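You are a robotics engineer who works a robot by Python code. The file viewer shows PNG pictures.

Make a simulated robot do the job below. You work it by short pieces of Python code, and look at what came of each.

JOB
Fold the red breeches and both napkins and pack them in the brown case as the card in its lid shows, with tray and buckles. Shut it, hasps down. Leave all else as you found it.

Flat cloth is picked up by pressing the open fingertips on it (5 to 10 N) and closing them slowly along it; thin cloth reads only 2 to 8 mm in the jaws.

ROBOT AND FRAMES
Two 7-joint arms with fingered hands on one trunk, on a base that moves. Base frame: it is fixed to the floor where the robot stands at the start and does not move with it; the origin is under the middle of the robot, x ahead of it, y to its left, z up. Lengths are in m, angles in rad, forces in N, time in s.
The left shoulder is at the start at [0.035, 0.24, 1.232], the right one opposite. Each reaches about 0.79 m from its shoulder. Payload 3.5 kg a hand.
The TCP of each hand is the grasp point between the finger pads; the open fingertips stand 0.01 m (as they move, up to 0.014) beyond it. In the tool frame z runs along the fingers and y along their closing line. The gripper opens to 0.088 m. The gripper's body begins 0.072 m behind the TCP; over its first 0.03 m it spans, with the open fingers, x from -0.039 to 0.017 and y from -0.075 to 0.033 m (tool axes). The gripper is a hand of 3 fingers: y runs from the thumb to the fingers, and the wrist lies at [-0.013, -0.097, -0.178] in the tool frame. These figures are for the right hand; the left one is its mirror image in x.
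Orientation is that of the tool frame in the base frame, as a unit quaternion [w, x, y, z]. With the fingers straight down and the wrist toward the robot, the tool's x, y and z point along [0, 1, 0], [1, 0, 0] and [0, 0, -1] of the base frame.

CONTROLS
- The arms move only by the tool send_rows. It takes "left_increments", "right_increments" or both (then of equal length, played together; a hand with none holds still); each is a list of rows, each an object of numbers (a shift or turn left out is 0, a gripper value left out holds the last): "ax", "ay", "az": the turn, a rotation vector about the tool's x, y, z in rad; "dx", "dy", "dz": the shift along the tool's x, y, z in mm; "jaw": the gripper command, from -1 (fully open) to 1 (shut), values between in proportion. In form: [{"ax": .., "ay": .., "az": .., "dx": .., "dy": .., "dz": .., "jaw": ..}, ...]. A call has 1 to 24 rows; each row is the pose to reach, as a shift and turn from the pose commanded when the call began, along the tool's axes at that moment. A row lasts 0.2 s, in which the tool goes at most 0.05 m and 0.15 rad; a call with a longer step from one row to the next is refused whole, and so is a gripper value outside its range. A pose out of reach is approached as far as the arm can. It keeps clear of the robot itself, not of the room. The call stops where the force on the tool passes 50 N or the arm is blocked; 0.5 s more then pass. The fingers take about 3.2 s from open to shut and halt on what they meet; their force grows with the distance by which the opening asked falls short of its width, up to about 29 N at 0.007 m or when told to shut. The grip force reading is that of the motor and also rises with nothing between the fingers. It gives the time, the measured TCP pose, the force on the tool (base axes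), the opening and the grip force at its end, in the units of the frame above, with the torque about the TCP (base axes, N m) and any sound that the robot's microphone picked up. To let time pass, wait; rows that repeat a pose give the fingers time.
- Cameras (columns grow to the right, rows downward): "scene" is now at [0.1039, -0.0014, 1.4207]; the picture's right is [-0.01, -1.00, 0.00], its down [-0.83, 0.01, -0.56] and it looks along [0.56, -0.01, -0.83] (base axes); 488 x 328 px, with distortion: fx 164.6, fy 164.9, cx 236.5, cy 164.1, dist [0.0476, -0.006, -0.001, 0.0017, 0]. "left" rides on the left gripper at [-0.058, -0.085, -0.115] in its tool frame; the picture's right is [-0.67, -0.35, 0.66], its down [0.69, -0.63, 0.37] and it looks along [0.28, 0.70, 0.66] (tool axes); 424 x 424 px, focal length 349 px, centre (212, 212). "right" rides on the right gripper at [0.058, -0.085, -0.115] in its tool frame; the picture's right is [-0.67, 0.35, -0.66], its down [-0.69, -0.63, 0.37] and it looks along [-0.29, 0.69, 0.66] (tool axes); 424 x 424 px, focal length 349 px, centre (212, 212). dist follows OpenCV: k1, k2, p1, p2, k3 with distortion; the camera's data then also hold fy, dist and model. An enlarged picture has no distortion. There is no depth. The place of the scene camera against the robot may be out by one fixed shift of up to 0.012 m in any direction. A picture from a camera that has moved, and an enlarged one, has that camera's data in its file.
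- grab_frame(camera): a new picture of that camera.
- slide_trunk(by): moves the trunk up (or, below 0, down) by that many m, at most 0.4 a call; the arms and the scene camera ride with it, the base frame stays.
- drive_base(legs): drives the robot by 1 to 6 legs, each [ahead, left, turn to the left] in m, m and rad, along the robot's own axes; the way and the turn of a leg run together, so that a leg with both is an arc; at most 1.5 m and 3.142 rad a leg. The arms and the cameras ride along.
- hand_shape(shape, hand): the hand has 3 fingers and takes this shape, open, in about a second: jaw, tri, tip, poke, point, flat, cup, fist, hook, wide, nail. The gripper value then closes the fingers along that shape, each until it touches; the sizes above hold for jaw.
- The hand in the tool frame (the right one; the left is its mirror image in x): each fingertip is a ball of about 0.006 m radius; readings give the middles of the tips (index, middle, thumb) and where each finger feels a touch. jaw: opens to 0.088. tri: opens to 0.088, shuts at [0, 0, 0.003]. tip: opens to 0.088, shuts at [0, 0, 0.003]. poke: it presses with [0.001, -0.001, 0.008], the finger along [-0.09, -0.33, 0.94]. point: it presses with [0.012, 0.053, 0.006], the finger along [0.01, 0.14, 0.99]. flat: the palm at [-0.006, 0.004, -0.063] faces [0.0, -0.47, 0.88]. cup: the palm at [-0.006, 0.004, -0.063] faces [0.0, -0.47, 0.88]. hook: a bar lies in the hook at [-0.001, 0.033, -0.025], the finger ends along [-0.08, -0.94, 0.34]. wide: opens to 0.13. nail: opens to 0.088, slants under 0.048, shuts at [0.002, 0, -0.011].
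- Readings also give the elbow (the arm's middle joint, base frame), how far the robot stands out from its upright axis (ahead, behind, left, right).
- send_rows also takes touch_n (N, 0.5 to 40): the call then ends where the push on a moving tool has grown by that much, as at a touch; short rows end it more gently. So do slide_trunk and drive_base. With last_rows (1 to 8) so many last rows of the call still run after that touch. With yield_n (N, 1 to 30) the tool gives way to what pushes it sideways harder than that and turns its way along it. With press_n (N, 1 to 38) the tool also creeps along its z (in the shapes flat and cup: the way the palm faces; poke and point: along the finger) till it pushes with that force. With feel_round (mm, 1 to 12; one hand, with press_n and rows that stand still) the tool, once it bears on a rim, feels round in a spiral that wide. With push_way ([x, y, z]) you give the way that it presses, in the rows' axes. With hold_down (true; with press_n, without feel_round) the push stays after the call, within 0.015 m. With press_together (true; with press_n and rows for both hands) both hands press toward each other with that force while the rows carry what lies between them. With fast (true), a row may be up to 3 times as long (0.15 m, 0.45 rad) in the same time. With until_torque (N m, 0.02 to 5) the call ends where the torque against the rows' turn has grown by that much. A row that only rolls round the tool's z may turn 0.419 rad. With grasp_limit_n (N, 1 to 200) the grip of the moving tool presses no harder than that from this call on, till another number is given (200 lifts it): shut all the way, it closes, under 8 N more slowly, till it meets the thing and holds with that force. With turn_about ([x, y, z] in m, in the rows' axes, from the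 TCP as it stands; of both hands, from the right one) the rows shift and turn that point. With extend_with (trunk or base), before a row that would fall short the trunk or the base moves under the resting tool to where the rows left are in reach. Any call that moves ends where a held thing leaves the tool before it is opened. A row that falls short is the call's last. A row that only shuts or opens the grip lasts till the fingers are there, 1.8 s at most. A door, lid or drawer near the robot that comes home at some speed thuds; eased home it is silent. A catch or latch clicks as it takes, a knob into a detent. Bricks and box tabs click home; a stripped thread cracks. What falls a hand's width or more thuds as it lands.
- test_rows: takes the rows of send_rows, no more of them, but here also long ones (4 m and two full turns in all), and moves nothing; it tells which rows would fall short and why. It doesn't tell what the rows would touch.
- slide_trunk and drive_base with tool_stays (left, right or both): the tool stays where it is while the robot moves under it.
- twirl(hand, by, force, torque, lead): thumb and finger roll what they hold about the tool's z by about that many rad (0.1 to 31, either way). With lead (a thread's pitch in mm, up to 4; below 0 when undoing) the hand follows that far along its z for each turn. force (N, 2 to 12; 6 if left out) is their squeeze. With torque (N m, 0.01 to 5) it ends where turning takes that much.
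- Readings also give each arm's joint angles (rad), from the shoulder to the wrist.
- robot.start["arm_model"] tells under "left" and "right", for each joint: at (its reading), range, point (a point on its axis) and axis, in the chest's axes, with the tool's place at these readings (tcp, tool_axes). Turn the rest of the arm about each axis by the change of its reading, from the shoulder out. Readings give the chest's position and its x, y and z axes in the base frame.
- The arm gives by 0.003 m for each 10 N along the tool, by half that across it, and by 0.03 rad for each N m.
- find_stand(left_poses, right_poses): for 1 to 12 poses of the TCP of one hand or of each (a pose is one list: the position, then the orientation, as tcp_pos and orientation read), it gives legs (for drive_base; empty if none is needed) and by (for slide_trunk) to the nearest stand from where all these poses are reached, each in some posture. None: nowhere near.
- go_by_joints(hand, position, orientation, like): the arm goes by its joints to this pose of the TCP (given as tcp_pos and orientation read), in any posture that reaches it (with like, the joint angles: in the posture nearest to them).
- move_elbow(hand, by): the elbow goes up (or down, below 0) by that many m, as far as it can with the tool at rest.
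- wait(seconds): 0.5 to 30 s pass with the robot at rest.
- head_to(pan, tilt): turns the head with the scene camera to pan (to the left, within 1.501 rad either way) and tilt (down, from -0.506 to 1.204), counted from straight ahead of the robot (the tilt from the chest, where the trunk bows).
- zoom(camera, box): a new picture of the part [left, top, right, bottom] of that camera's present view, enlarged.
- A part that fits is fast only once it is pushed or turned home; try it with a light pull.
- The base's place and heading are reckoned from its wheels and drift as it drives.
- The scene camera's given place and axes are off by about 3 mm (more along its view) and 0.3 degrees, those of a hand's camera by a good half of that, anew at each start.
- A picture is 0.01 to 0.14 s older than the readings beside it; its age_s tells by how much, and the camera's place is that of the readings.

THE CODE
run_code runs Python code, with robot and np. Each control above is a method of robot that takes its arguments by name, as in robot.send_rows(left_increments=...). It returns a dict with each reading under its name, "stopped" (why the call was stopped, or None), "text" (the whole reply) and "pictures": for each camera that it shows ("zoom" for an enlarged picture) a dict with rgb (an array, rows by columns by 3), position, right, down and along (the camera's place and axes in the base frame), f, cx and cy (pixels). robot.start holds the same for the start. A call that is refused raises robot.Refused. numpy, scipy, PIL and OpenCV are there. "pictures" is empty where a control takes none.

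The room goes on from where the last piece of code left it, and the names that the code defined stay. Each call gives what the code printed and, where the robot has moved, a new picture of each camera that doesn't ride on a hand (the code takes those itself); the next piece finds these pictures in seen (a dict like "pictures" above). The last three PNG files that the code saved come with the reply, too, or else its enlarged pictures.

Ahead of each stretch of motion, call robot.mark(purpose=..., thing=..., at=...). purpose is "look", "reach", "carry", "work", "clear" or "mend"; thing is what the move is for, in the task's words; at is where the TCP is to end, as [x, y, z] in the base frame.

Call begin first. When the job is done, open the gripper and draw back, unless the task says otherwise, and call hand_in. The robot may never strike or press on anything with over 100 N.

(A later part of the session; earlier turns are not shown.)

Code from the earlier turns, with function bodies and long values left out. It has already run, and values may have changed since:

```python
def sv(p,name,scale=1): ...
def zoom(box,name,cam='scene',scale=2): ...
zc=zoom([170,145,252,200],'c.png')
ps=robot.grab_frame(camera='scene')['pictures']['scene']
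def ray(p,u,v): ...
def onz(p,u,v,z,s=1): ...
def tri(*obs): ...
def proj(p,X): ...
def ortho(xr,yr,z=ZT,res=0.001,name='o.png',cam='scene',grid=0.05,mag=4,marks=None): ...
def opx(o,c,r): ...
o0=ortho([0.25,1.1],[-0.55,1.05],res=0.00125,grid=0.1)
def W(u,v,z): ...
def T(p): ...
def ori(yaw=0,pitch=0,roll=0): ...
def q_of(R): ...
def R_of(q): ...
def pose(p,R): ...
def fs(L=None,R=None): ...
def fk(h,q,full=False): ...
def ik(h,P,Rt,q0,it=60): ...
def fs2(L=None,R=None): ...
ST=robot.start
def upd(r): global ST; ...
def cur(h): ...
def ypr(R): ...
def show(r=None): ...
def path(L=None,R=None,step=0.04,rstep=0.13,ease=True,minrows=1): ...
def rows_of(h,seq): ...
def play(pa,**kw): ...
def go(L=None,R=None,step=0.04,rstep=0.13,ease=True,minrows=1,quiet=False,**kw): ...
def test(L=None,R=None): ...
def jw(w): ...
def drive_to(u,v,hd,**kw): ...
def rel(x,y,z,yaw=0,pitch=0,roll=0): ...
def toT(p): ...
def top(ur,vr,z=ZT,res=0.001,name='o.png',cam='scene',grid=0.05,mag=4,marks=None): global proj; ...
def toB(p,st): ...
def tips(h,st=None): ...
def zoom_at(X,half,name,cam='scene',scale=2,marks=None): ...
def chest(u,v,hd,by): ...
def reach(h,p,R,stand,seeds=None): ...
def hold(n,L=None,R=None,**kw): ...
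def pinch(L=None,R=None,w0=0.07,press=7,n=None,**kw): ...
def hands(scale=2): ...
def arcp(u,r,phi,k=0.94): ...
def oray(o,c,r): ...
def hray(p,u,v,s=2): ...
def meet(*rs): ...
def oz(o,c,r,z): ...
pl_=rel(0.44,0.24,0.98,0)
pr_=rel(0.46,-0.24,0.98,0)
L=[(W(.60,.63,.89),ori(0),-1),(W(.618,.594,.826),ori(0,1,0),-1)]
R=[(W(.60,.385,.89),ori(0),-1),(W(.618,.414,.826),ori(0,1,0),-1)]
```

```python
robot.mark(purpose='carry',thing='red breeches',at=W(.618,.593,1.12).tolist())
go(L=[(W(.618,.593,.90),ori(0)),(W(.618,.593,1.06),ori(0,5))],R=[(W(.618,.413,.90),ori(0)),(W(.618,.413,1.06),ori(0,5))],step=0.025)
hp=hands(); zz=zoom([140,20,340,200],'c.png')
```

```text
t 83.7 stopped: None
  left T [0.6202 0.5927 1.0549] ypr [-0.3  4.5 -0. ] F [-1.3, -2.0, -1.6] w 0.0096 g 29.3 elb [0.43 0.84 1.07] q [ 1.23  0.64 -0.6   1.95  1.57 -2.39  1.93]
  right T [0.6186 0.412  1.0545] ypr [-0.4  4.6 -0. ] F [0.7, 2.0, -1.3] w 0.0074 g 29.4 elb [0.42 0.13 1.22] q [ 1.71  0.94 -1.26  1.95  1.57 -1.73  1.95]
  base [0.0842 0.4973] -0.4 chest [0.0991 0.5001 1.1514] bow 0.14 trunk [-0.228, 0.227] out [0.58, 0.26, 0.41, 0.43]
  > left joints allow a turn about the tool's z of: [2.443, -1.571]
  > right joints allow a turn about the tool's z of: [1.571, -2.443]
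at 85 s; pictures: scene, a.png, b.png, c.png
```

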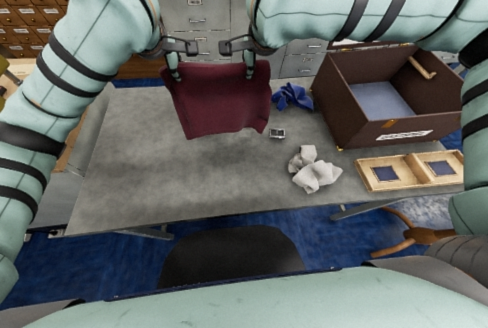

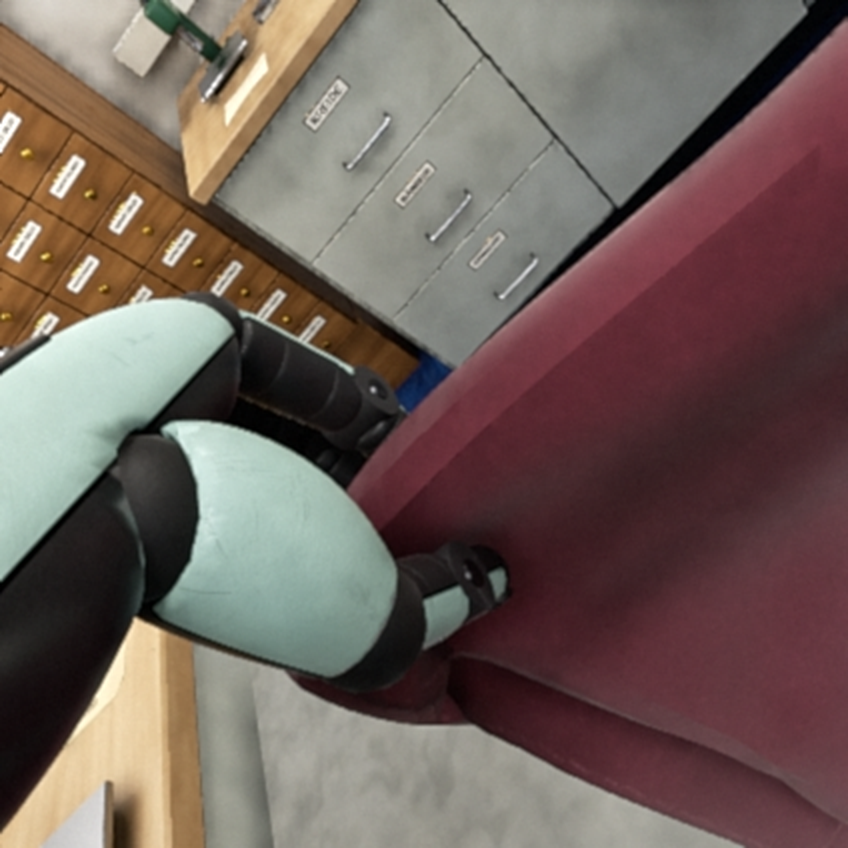

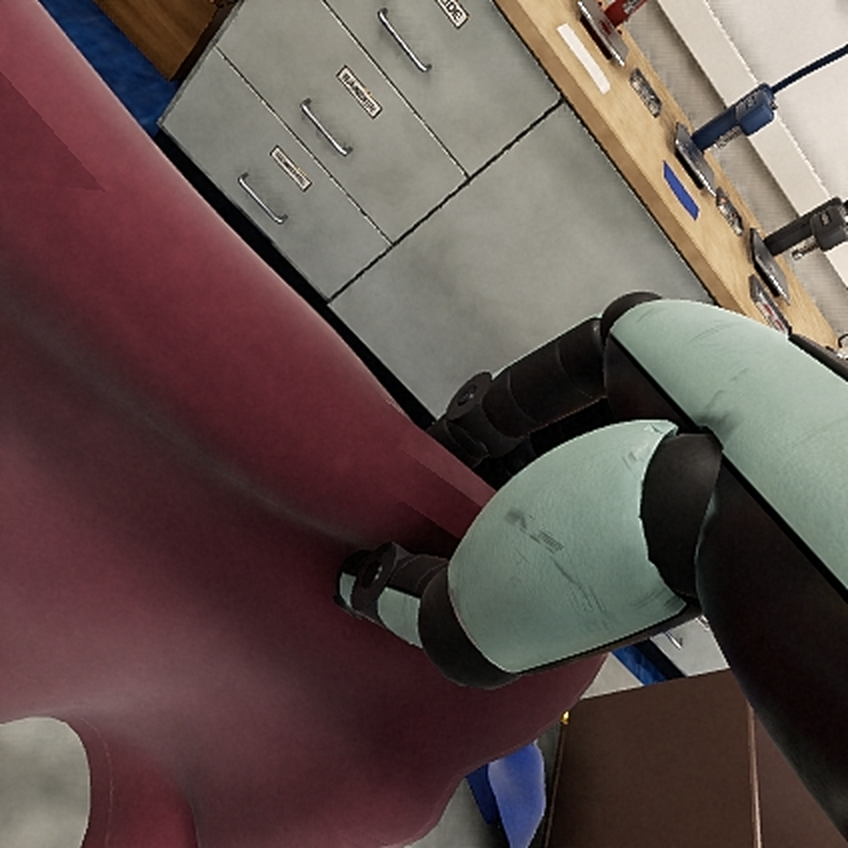

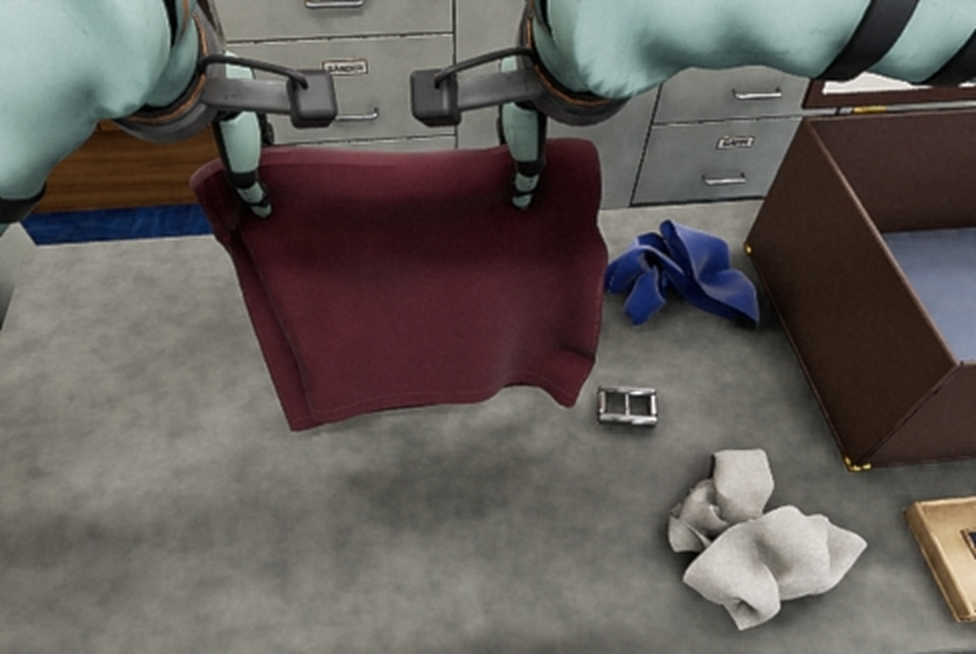

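```python
zs=zoom([330,170,488,300],'a.png')
zk=zoom([300,20,488,200],'b.png')
sc=robot.grab_frame(camera='scene')['pictures']['scene']
for n,(u,v) in dict(f1=(385,211),hub=(420,236),f2=(369,253)).items(): print(n,[T(onz(sc,u,v,z))[:2].round(2) for z in (0,0.1,0.25)])
for n,(u,v) in dict(f1=(1000,738),hub=(1060,850),f2=(940,870),body=(1310,752)).items(): print(n,[T(onz(ps,u,v,z,3))[:2].round(2) for z in (0,0.1,0.25,0.8,1.1)])
```

```text
f1 [array([ 0.39, -0.7 ]), array([ 0.38, -0.61]), array([ 0.36, -0.48])]
hub [array([ 0.2 , -0.85]), array([ 0.2 , -0.75]), array([ 0.2, -0.6])]
f2 [array([ 0.13, -0.44]), array([ 0.13, -0.37]), array([ 0.14, -0.27])]
f1 [array([ 0.42, -0.68]), array([ 0.4 , -0.63]), array([ 0.37, -0.56]), array([ 0.24, -0.29]), array([ 0.18, -0.14])]
hub [array([ 0.21, -0.77]), array([ 0.2 , -0.72]), array([ 0.19, -0.63]), array([ 0.15, -0.33]), array([ 0.13, -0.16])]
f2 [array([ 0.13, -0.5 ]), array([ 0.12, -0.46]), array([ 0.12, -0.41]), array([ 0.11, -0.21]), array([ 0.11, -0.1 ])]
body [array([ 0.52, -1.41]), array([ 0.49, -1.31]), array([ 0.45, -1.16]), array([ 0.28, -0.61]), array([ 0.2 , -0.31])]
at 85 s; pictures: a.png, b.png
```

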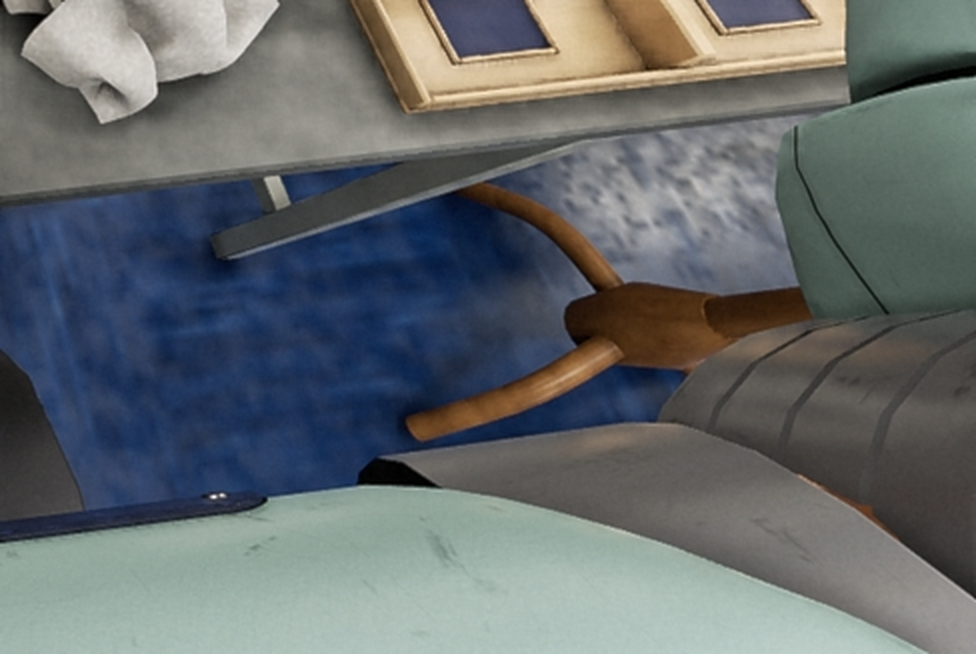

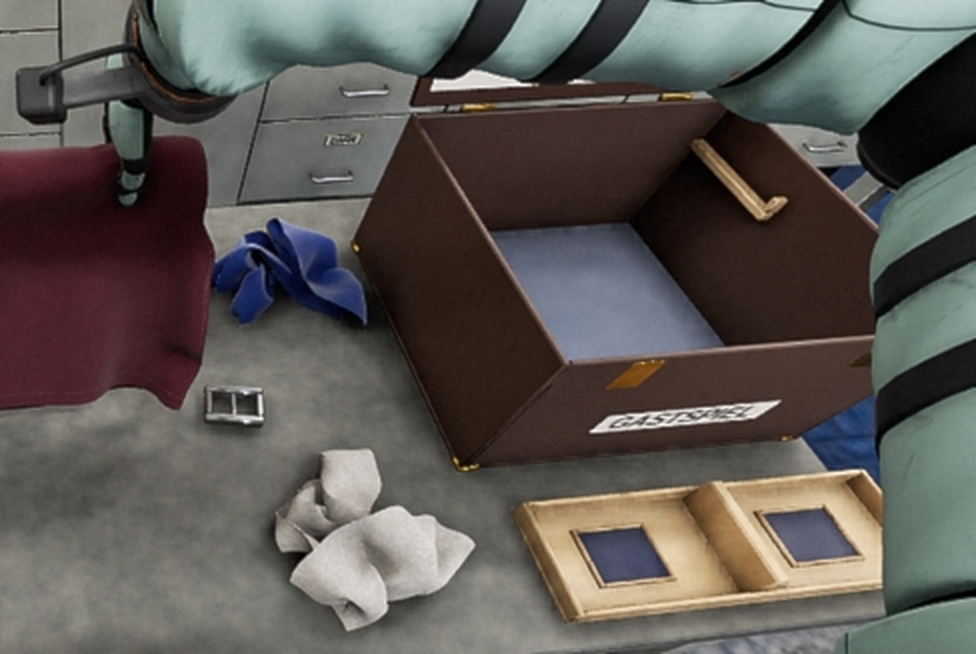

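```python
z2=robot.start['pictures']['scene']
def T3(x): return (T(x[0]),x[1])
o0['cam']=ps
def oray0(c,r):
    P=np.array([o0['xr'][1]-r*o0['res'],o0['yr'][1]-c*o0['res'],o0['z']]);C=T(ps['position']);d=T(P)-C;return C,d/np.linalg.norm(d)
for n,a,b in [('rimFL',(860,356),(567,364)),('botFL',(854,467),(455,468)),('botFR',(1150,514),(795,438)),('floorBR',(1193,239),(631,222)),('ledgeR front tip',(1238,252),(764,220)),('ledgeR back',(1258,125),(697,143)),('trayFL top',(860,602),(567,615))]:
    print(n,meet(oray0(*a),hray(zk,*b)))
print('rimBL',meet(hray(ps,750,271,3),hray(zk,413,115)),'rimBR',meet(hray(ps,990,288,3),hray(zk,722,99)))
for n,(u,v) in dict(FR=(1033,463),BR=(990,288),BL=(750,271),FL=(720,430)).items(): print(n,T(onz(ps,u,v,0.953,3)))
```

```text
rimFL (array([0.5186, 0.0642, 0.9504]), [0.0031, 0.0031])
botFL (array([0.5208, 0.0656, 0.7906]), [0.0046, 0.0046])
botFR (array([ 0.5207, -0.3123,  0.7917]), [0.0041, 0.0041])
floorBR (array([ 0.8612, -0.3061,  0.7994]), [0.0031, 0.0031])
ledgeR front tip (array([ 0.7327, -0.3029,  0.8988]), [0.0018, 0.0018])
ledgeR back (array([ 0.8619, -0.3001,  0.9029]), [0.0023, 0.0023])
trayFL top (array([0.3536, 0.0301, 0.7965]), [0.0067, 0.0067])
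rimBL (array([0.8635, 0.0657, 0.951 ]), [0.0014, 0.0014]) rimBR (array([ 0.8924, -0.319 ,  0.9346]), [0.0013, 0.0013])
FR [ 0.516  -0.3031  0.953 ]
BR [ 0.8602 -0.3057  0.953 ]
BL [0.8577 0.0653 0.953 ]
FL [0.5137 0.0656 0.953 ]
at 85 s; pictures: none, as the robot has not moved
```

```python
def onu(p,u_,v_,uu,s=2):
    C,d=hray(p,u_,v_,s);return (C+d*(uu-C[0])/d[0]).round(3)
for px in[(193,180),(600,160),(290,430),(575,405),(606,262)]: print(onu(zz,*px,0.615))
robot.mark(purpose='carry',thing='red breeches',at=W(.62,.12,1.21).tolist())
go(L=[(W(.62,.58,1.13),ori(0,10))],R=[(W(.62,.40,1.13),ori(0,10))],quiet=True)
upd(robot.slide_trunk(by=0.08))
drive_to(0.085,0.04,0)
upd(robot.head_to(pan=-0.3,tilt=0.85))
```

```text
[0.615 0.626 1.079]
[0.615 0.362 1.078]
[0.615 0.632 0.813]
[0.615 0.338 0.817]
[0.615 0.342 0.995]
t 91.1 stopped: None
  left T [0.6206 0.1237 1.2092] ypr [ 1.2 10.2  0.1] F [-0.1, -2.5, -0.7] w 0.0083 g 28.9 elb [0.4  0.4  1.31] q [ 1.66  0.88 -1.08  1.85  1.61 -1.88  1.9 ]
  right T [ 0.6239 -0.0559  1.2102] ypr [ 1.  10.3 -0.1] F [0.9, 1.6, -2.2] w 0.007 g 29.1 elb [ 0.39 -0.34  1.34] q [ 1.76  0.97 -1.24  1.87  1.61 -1.69  1.83]
  base [0.0846 0.0333] 0.6 chest [0.078  0.0359 1.232 ] bow 0.062 trunk [-0.307, 0.147] out [0.58, 0.26, 0.43, 0.43]
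at 92 s; pictures: scene
```

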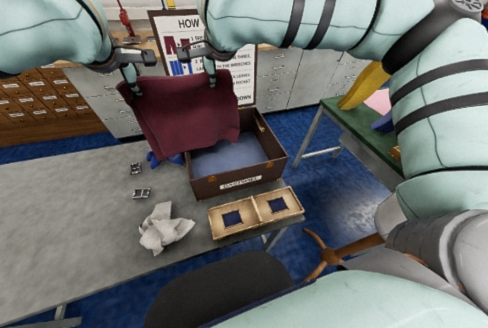

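```python
zz=zoom([100,60,300,200],'a.png')
o=top([0.45,1.0],[-0.4,0.3],z=0.952,name='b.png')
vL,vR=0.0,-0.18
def pair(u,z,p,vL=vL,vR=vR): return (W(u,vL,z),ori(0,p)),(W(u,vR,z),ori(0,p))
wp=[pair(.74,1.20,20),pair(.80,1.10,22),pair(.795,1.02,22),pair(.73,.965,18),pair(.65,.915,12),pair(.60,.89,5)]
test([w[0] for w in wp],[w[1] for w in wp])
```

```text
17 rows: every row is in reach
left fingertips at the last pose, as now bent (base frame): [[0.602, -0.104, 0.888], [0.604, -0.089, 0.889], [0.587, -0.097, 0.888]]
right fingertips at the last pose, as now bent (base frame): [[0.574, -0.271, 0.889], [0.571, -0.283, 0.889], [0.558, -0.272, 0.888]]
at 94 s; pictures: scene, a.png, b.png
```

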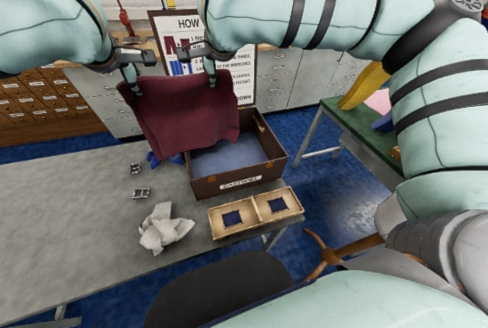

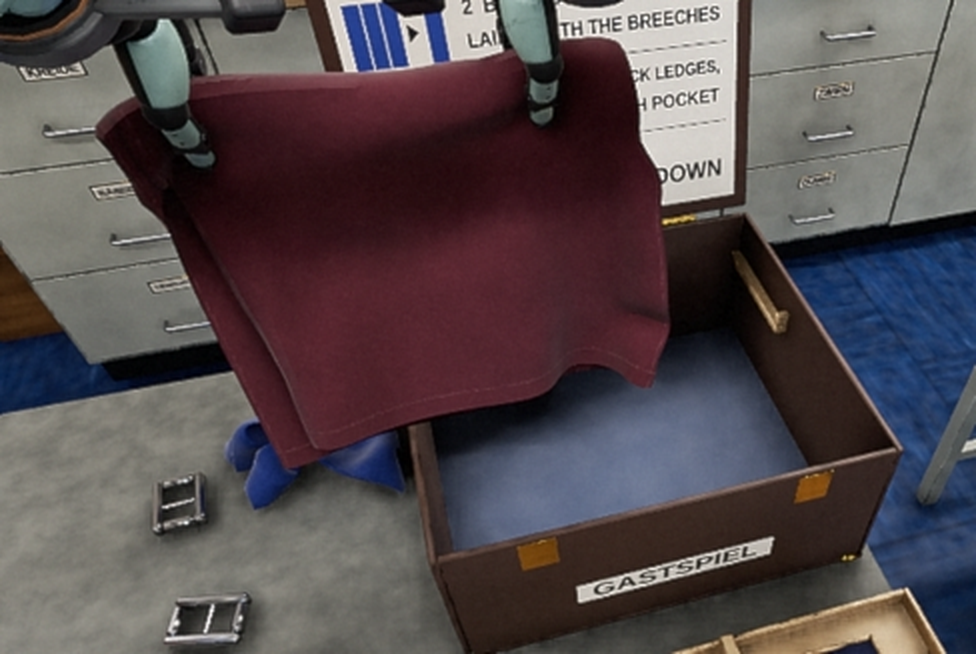

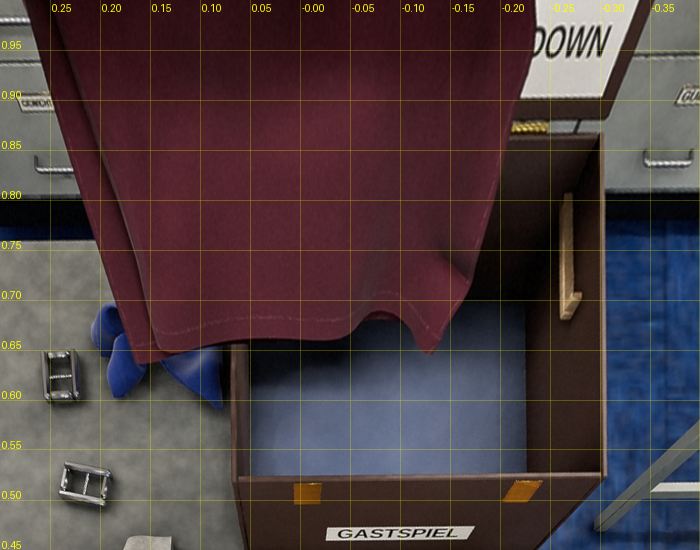

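```python
vL,vR=-0.003,-0.183
def pair(u,z,p): return (W(u,vL,z),ori(0,p)),(W(u,vR,z),ori(0,p))
wp=[pair(.72,1.21,16),pair(.79,1.16,20),pair(.803,1.06,20),pair(.793,1.015,20),pair(.76,.982,18)]
robot.mark(purpose='carry',thing='red breeches',at=W(.615,vL,.89).tolist())
go([w[0] for w in wp],[w[1] for w in wp],step=0.022)
hp=hands(); zz=zoom([150,70,310,210],'c.png')
```

```text
t 99.3 stopped: None
  left T [ 0.7599 -0.0033  0.9821] ypr [ 0.2 18.1  0.1] F [0.6, -2.6, -1.6] w 0.0083 g 28.9 elb [0.42 0.22 1.18] q [ 1.44  0.19 -1.36  0.88  0.79 -1.13  1.68]
  right T [ 0.7603 -0.1824  0.9822] ypr [ 0.1 18.2  0.2] F [-0.1, 2.1, -2.2] w 0.007 g 29.1 elb [ 0.38 -0.36  1.18] q [ 1.17  0.87 -1.21  1.38  0.76 -0.93  1.44]
  base [0.0846 0.0335] 0.6 chest [0.0783 0.0325 1.2328] bow 0.062 trunk [-0.307, 0.147] out [0.71, 0.26, 0.3, 0.47]
  > left joints allow a turn about the tool's z of: [0.698, -0.524]
  > right joints allow a turn about the tool's z of: [1.571, -0.349]
at 99 s; pictures: scene, a.png, b.png, c.png
```

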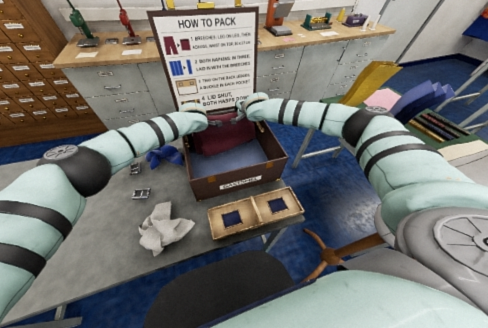

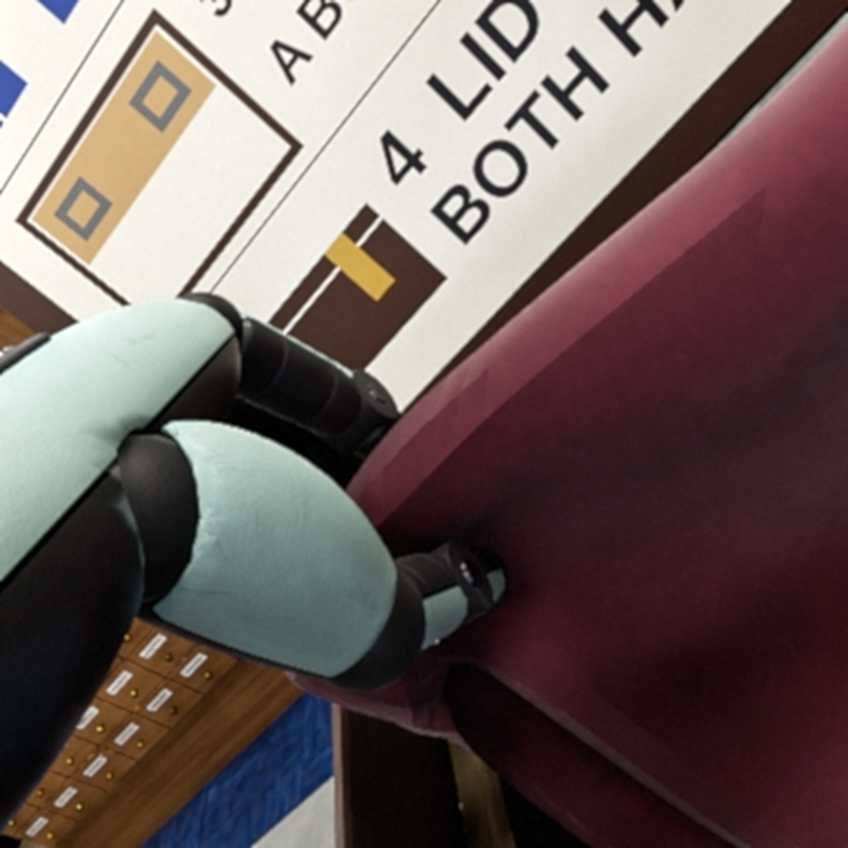

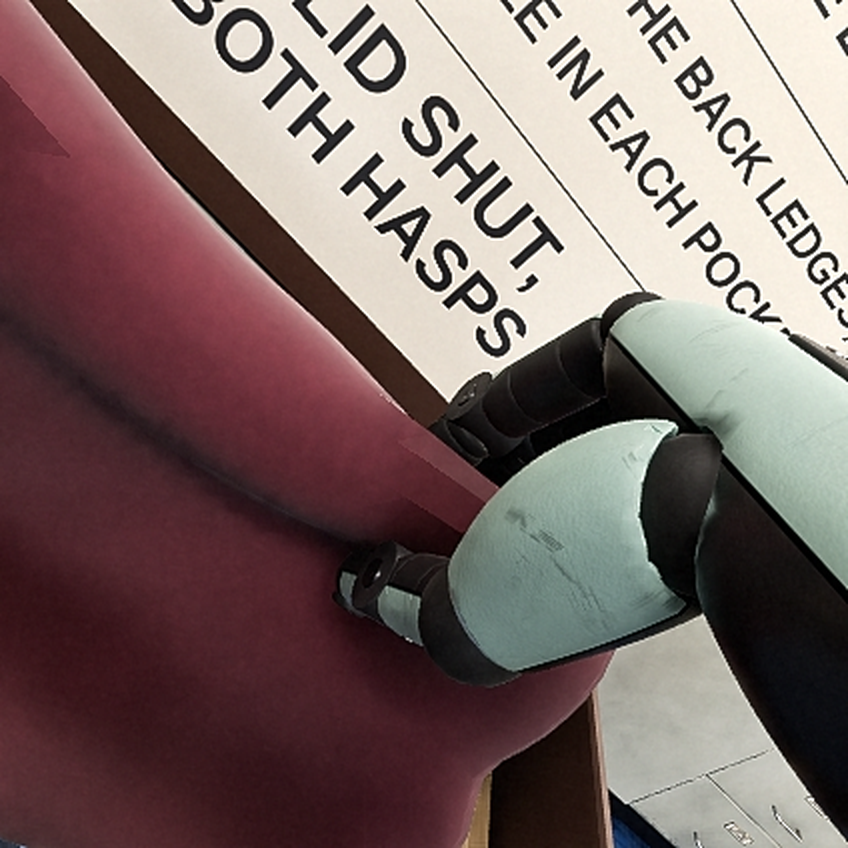

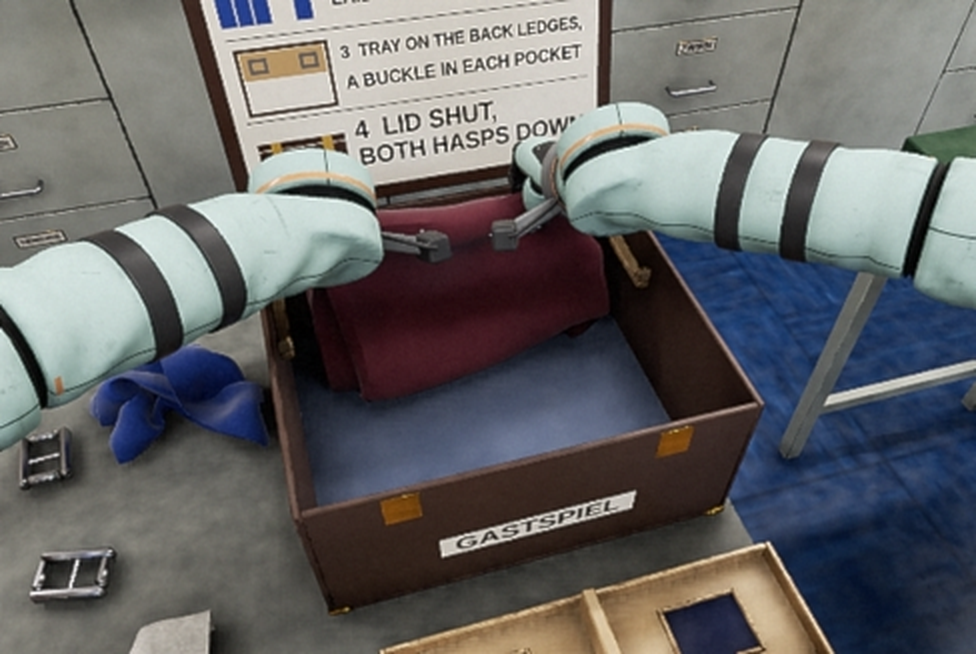

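```python
wp=[pair(.70,.942,14),pair(.645,.905,6),pair(.613,.888,0)]
go([w[0] for w in wp],[w[1] for w in wp],step=0.02)
hp=hands(); zz=zoom([150,70,310,210],'c.png')
```

```text
t 101.9 stopped: None
  left T [ 0.6119 -0.0019  0.889 ] ypr [-0.4  0.  -0.2] F [-0.3, -2.3, -1.1] w 0.0074 g 29.1 elb [0.41 0.28 1.13] q [ 1.24  0.31 -1.36  1.38  1.   -1.5   1.9 ]
  right T [ 0.6123 -0.1836  0.8882] ypr [-0.1  0.  -0.2] F [-0.4, 3.0, 0.3] w 0.0061 g 29.0 elb [ 0.34 -0.41  1.16] q [ 1.    1.02 -1.27  1.78  0.93 -1.18  1.6 ]
  base [0.0846 0.0335] 0.6 chest [0.0779 0.0325 1.2315] bow 0.063 trunk [-0.307, 0.147] out [0.57, 0.26, 0.31, 0.51]
  > left joints allow a turn about the tool's z of: [1.92, -1.047]
  > right joints allow a turn about the tool's z of: [1.222, -0.524]
at 102 s; pictures: scene, a.png, b.png, c.png
```

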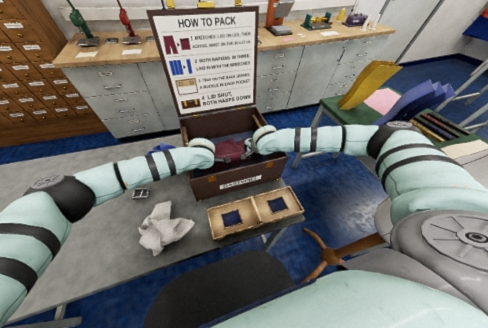

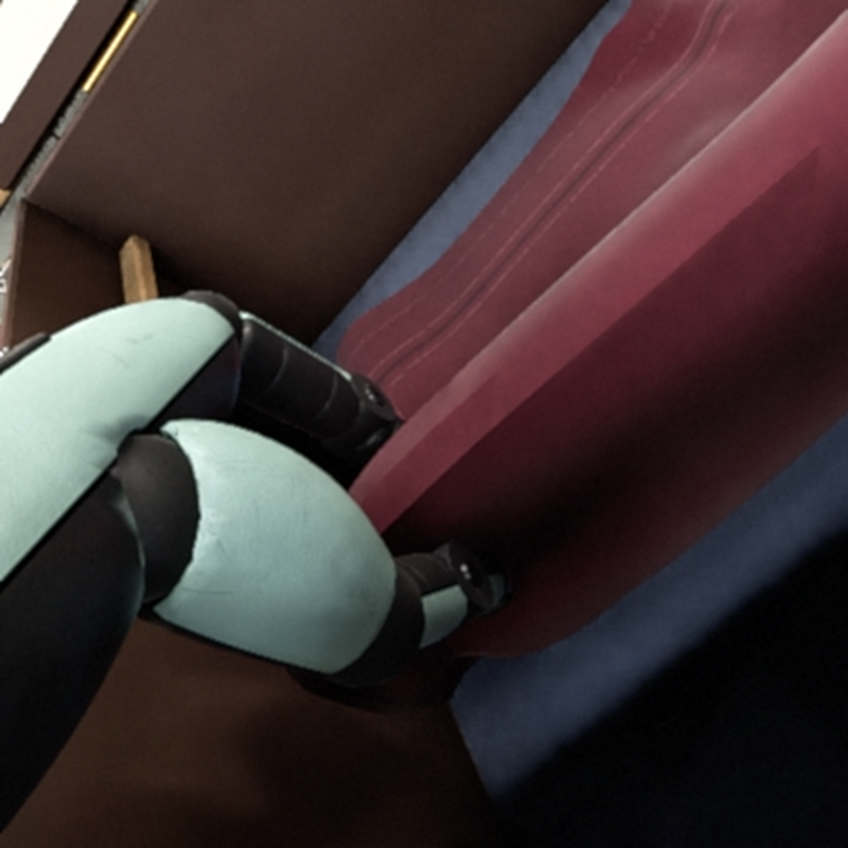

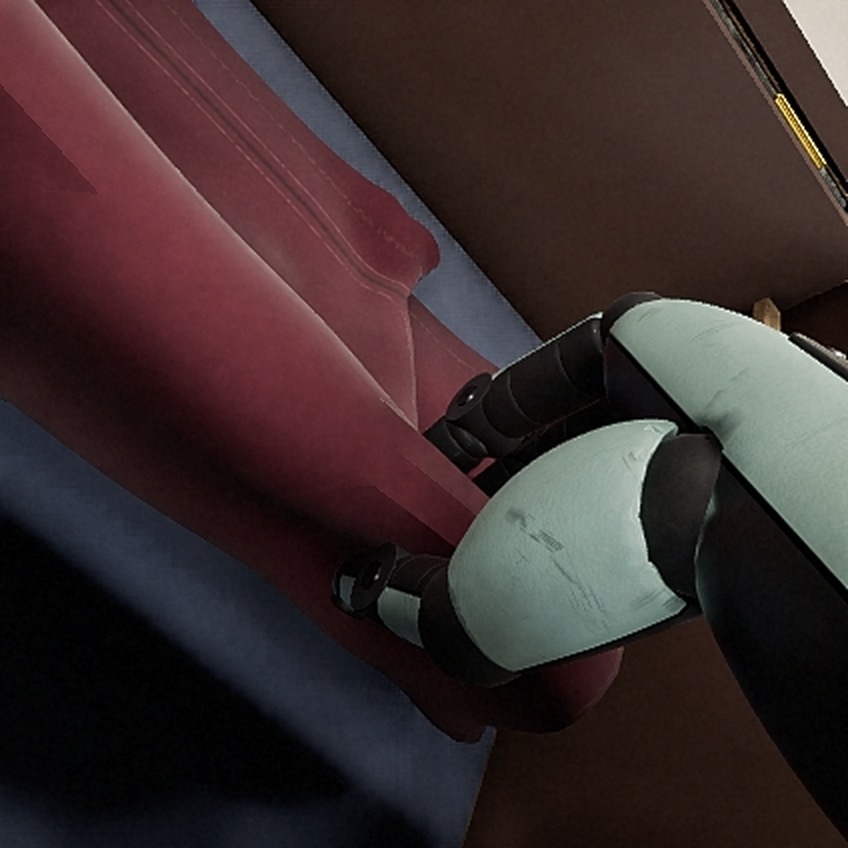

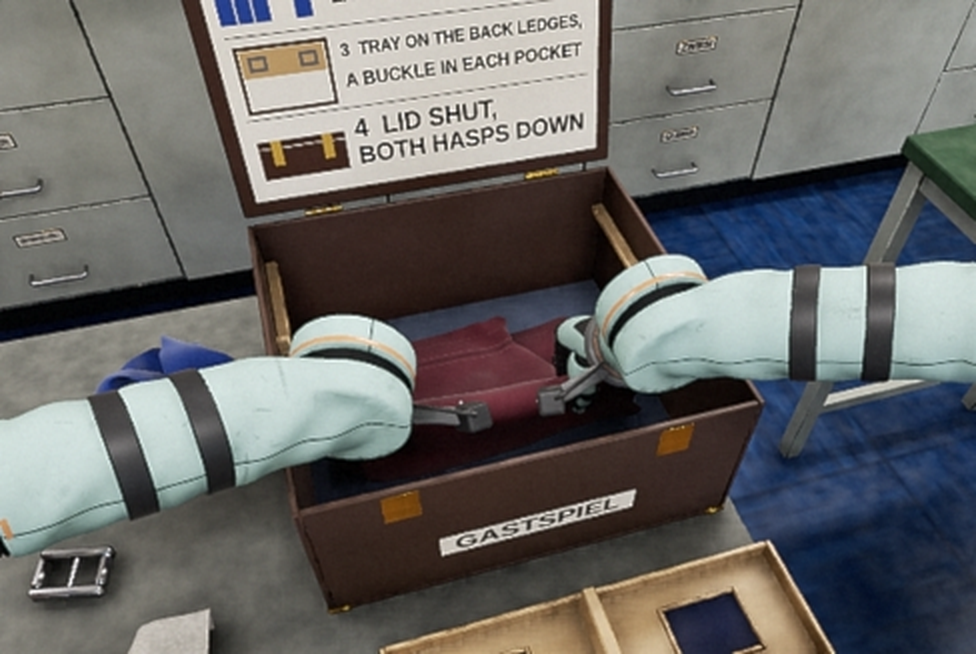

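```python
robot.mark(purpose='clear',thing='red breeches',at=W(.57,.08,1.08).tolist())
j6=jw(0.065)
hold(1,j6,j6)
go(L=[(W(.612,-.002,.93),ori(0,0),j6),(W(.605,.0,1.0),ori(0,0),j6),(W(.56,.12,1.05),ori(0,0),j6)],R=[(W(.612,-.183,.93),ori(0,0),j6),(W(.605,-.185,1.0),ori(0,0),j6),(W(.54,-.20,1.06),ori(0,0),j6)],step=0.03)
hp=hands(); zz=zoom([160,90,310,210],'c.png')
```

```text
t 103.7 stopped: None
  left T [ 0.6125 -0.0018  0.8883] ypr [-0.4  0.  -0.2] F [-0.6, -0.4, -0.1] w 0.065 g 0.2 elb [0.41 0.28 1.13] q [ 1.24  0.31 -1.36  1.37  1.   -1.5   1.9 ]
  right T [ 0.612  -0.1836  0.8885] ypr [-0.1  0.  -0.2] F [-0.5, 0.8, 0.5] w 0.0634 g 0.0 elb [ 0.34 -0.41  1.16] q [ 1.    1.02 -1.27  1.78  0.93 -1.18  1.6 ]
  base [0.0846 0.0335] 0.6 chest [0.0776 0.0325 1.2315] bow 0.062 trunk [-0.307, 0.147] out [0.59, 0.26, 0.31, 0.51]
  > left_mean force: [-0.45, -0.89, -0.33]
  > right_mean force: [-0.55, 1.49, 0.45]
  > left joints allow a turn about the tool's z of: [1.92, -1.047]
  > right joints allow a turn about the tool's z of: [1.222, -0.524]
t 106.5 stopped: None
  left T [0.561  0.1188 1.05  ] ypr [ 0.1  0.  -0.2] F [-0.5, -0.4, -0.9] w 0.065 g 0.2 elb [0.4  0.41 1.22] q [ 1.34  0.84 -1.16  2.04  1.44 -1.86  2.04]
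  right T [ 0.5409 -0.1999  1.0604] ypr [-0.2  0.  -0.2] F [0.2, 0.3, 0.0] w 0.0634 g 0.0 elb [ 0.3  -0.46  1.27] q [ 1.25  1.4  -1.16  2.25  1.41 -1.46  1.7 ]
  base [0.0846 0.0335] 0.6 chest [0.0772 0.0328 1.2317] bow 0.062 trunk [-0.307, 0.147] out [0.54, 0.26, 0.44, 0.56]
  > left joints allow a turn about the tool's z of: [2.618, -0.698]
  > right joints allow a turn about the tool's z of: [0.873, -2.269]
at 107 s; pictures: scene, a.png, b.png, c.png
```

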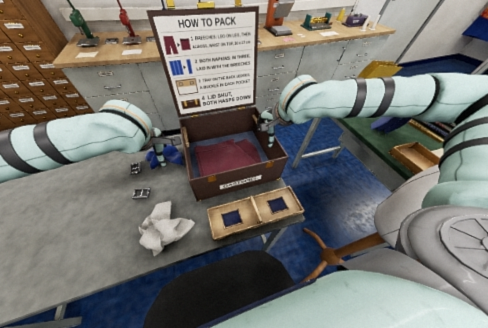

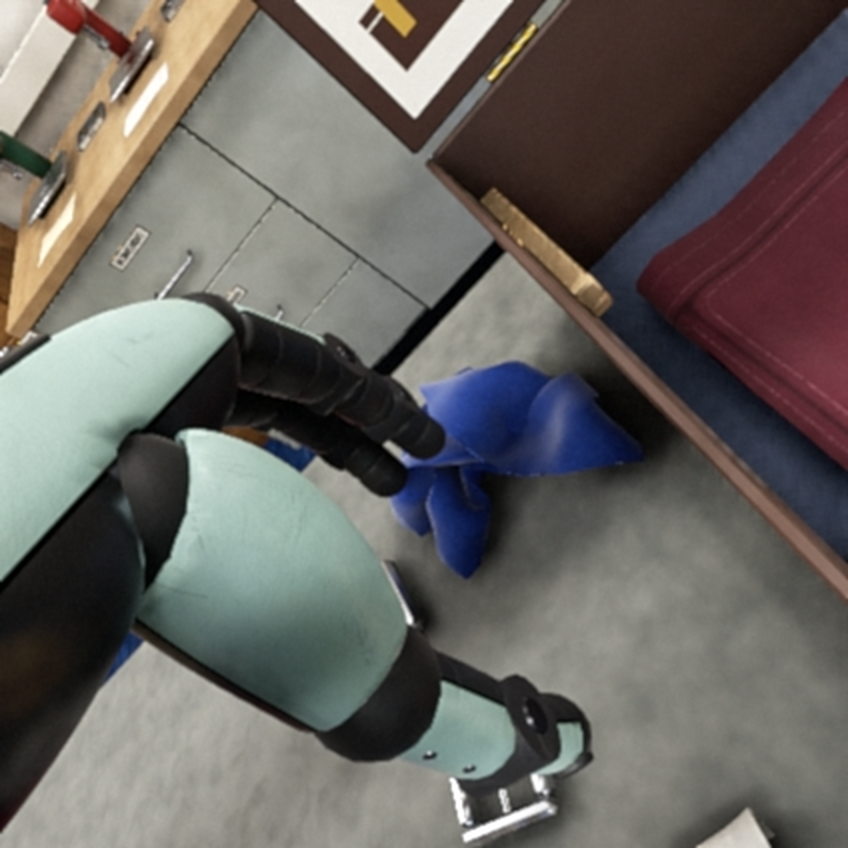

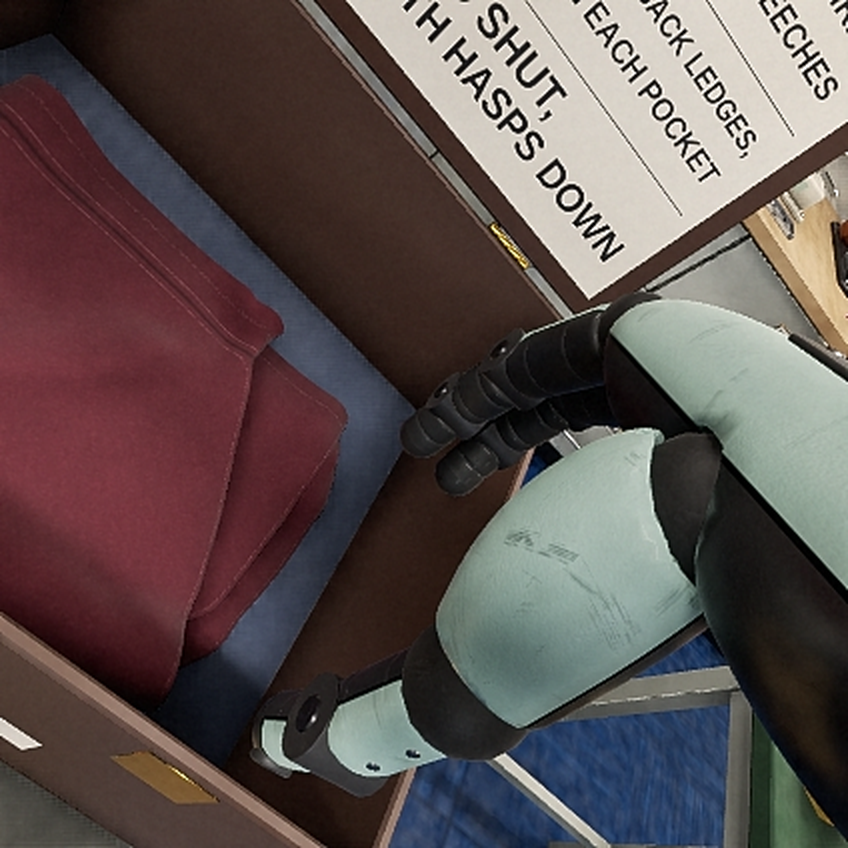

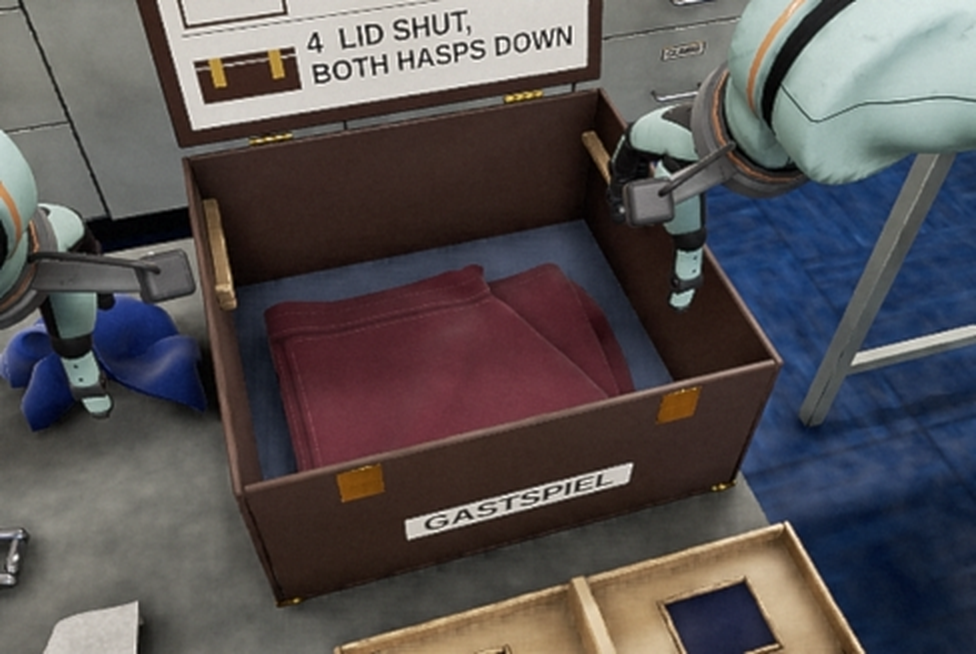

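```python
o=top([0.5,0.92],[-0.36,0.12],z=0.815,res=0.0006,name='a.png',cam='right',mag=2)
o=top([0.5,0.92],[-0.36,0.12],z=0.815,res=0.0006,name='b.png')
zw=zoom_at(W(.45,.18,.82),36,'c.png')
```

```text
at 107 s; pictures: a.png, b.png, c.png
```

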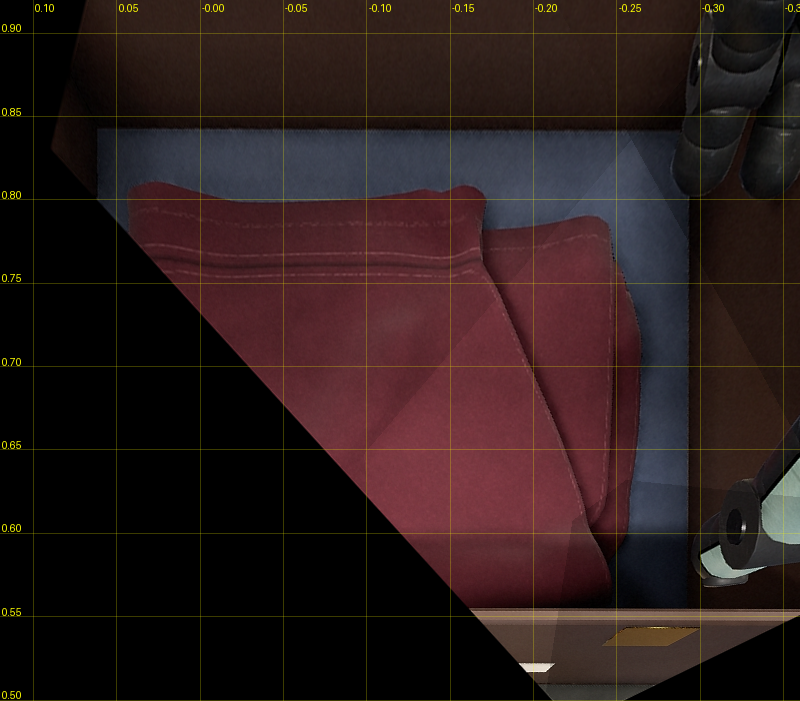

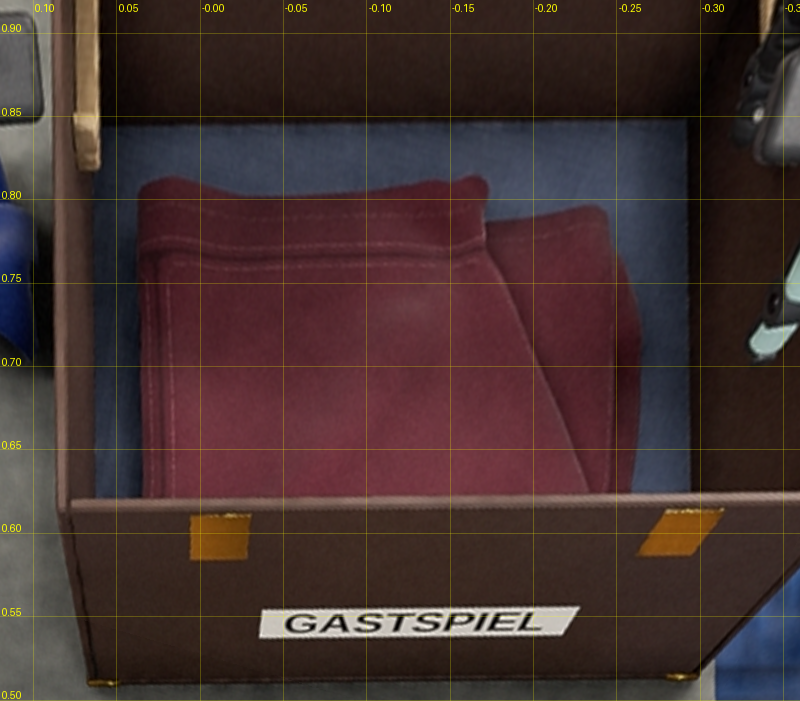

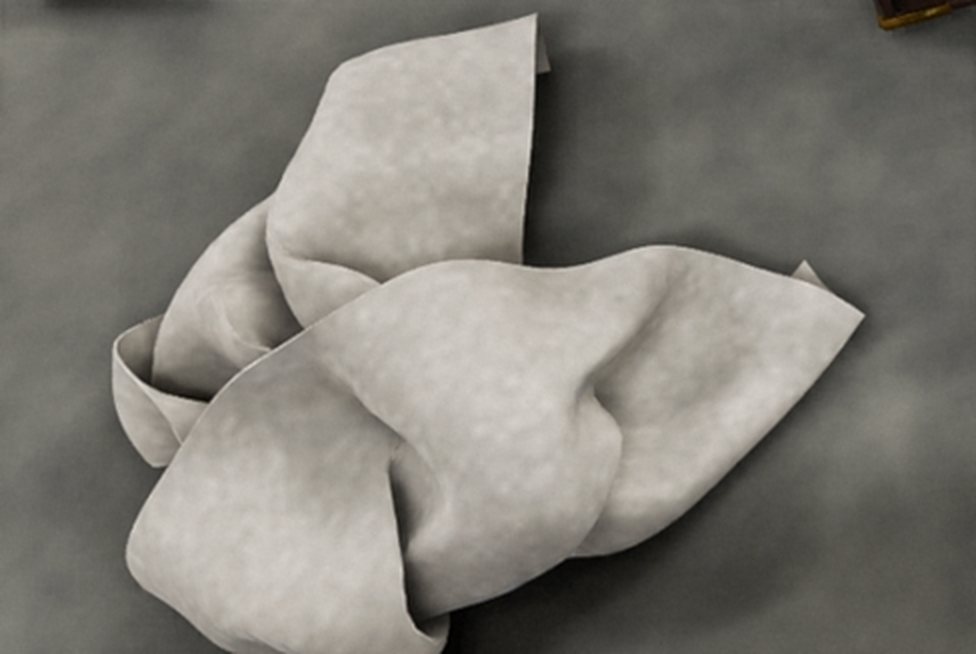

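```python
print('A',meet(hray(zw,537,14),hray(zk,372,450),hray(zc,582,148)))
print('A2',meet(hray(zw,550,71),hray(zc,578,195)))
print('B',meet(hray(zw,864,316),hray(zk,475,541),hray(zc,733,443)))
print('B2',meet(hray(zw,805,261),hray(zc,704,392)))
print('C',meet(hray(zk,347,630),hray(zc,286,562)))
print('top',meet(hray(zw,660,246),hray(zk,424,516)))
zw2=zoom_at(W(.44,.18,.82),44,'a.png')
zb2=zoom_at(W(.79,.17,.82),30,'b.png')
z3=zoom([180,160,340,320],'c.png',cam='left')
```

```text
A (array([0.537 , 0.1613, 0.8185]), [0.0021, 0.0018, 0.0039])
A2 (array([0.5559, 0.1747, 0.7521]), [0.0013, 0.0013])
B (array([0.4332, 0.0855, 0.7989]), [0.0007, 0.0061, 0.006])
B2 (array([0.4767, 0.1073, 0.7423]), [0.0008, 0.0008])
C (array([0.3645, 0.2306, 0.7933]), [0.0038, 0.0038])
top (array([0.4617, 0.1344, 0.8168]), [0.0007, 0.0007])
at 107 s; pictures: a.png, b.png, c.png
```

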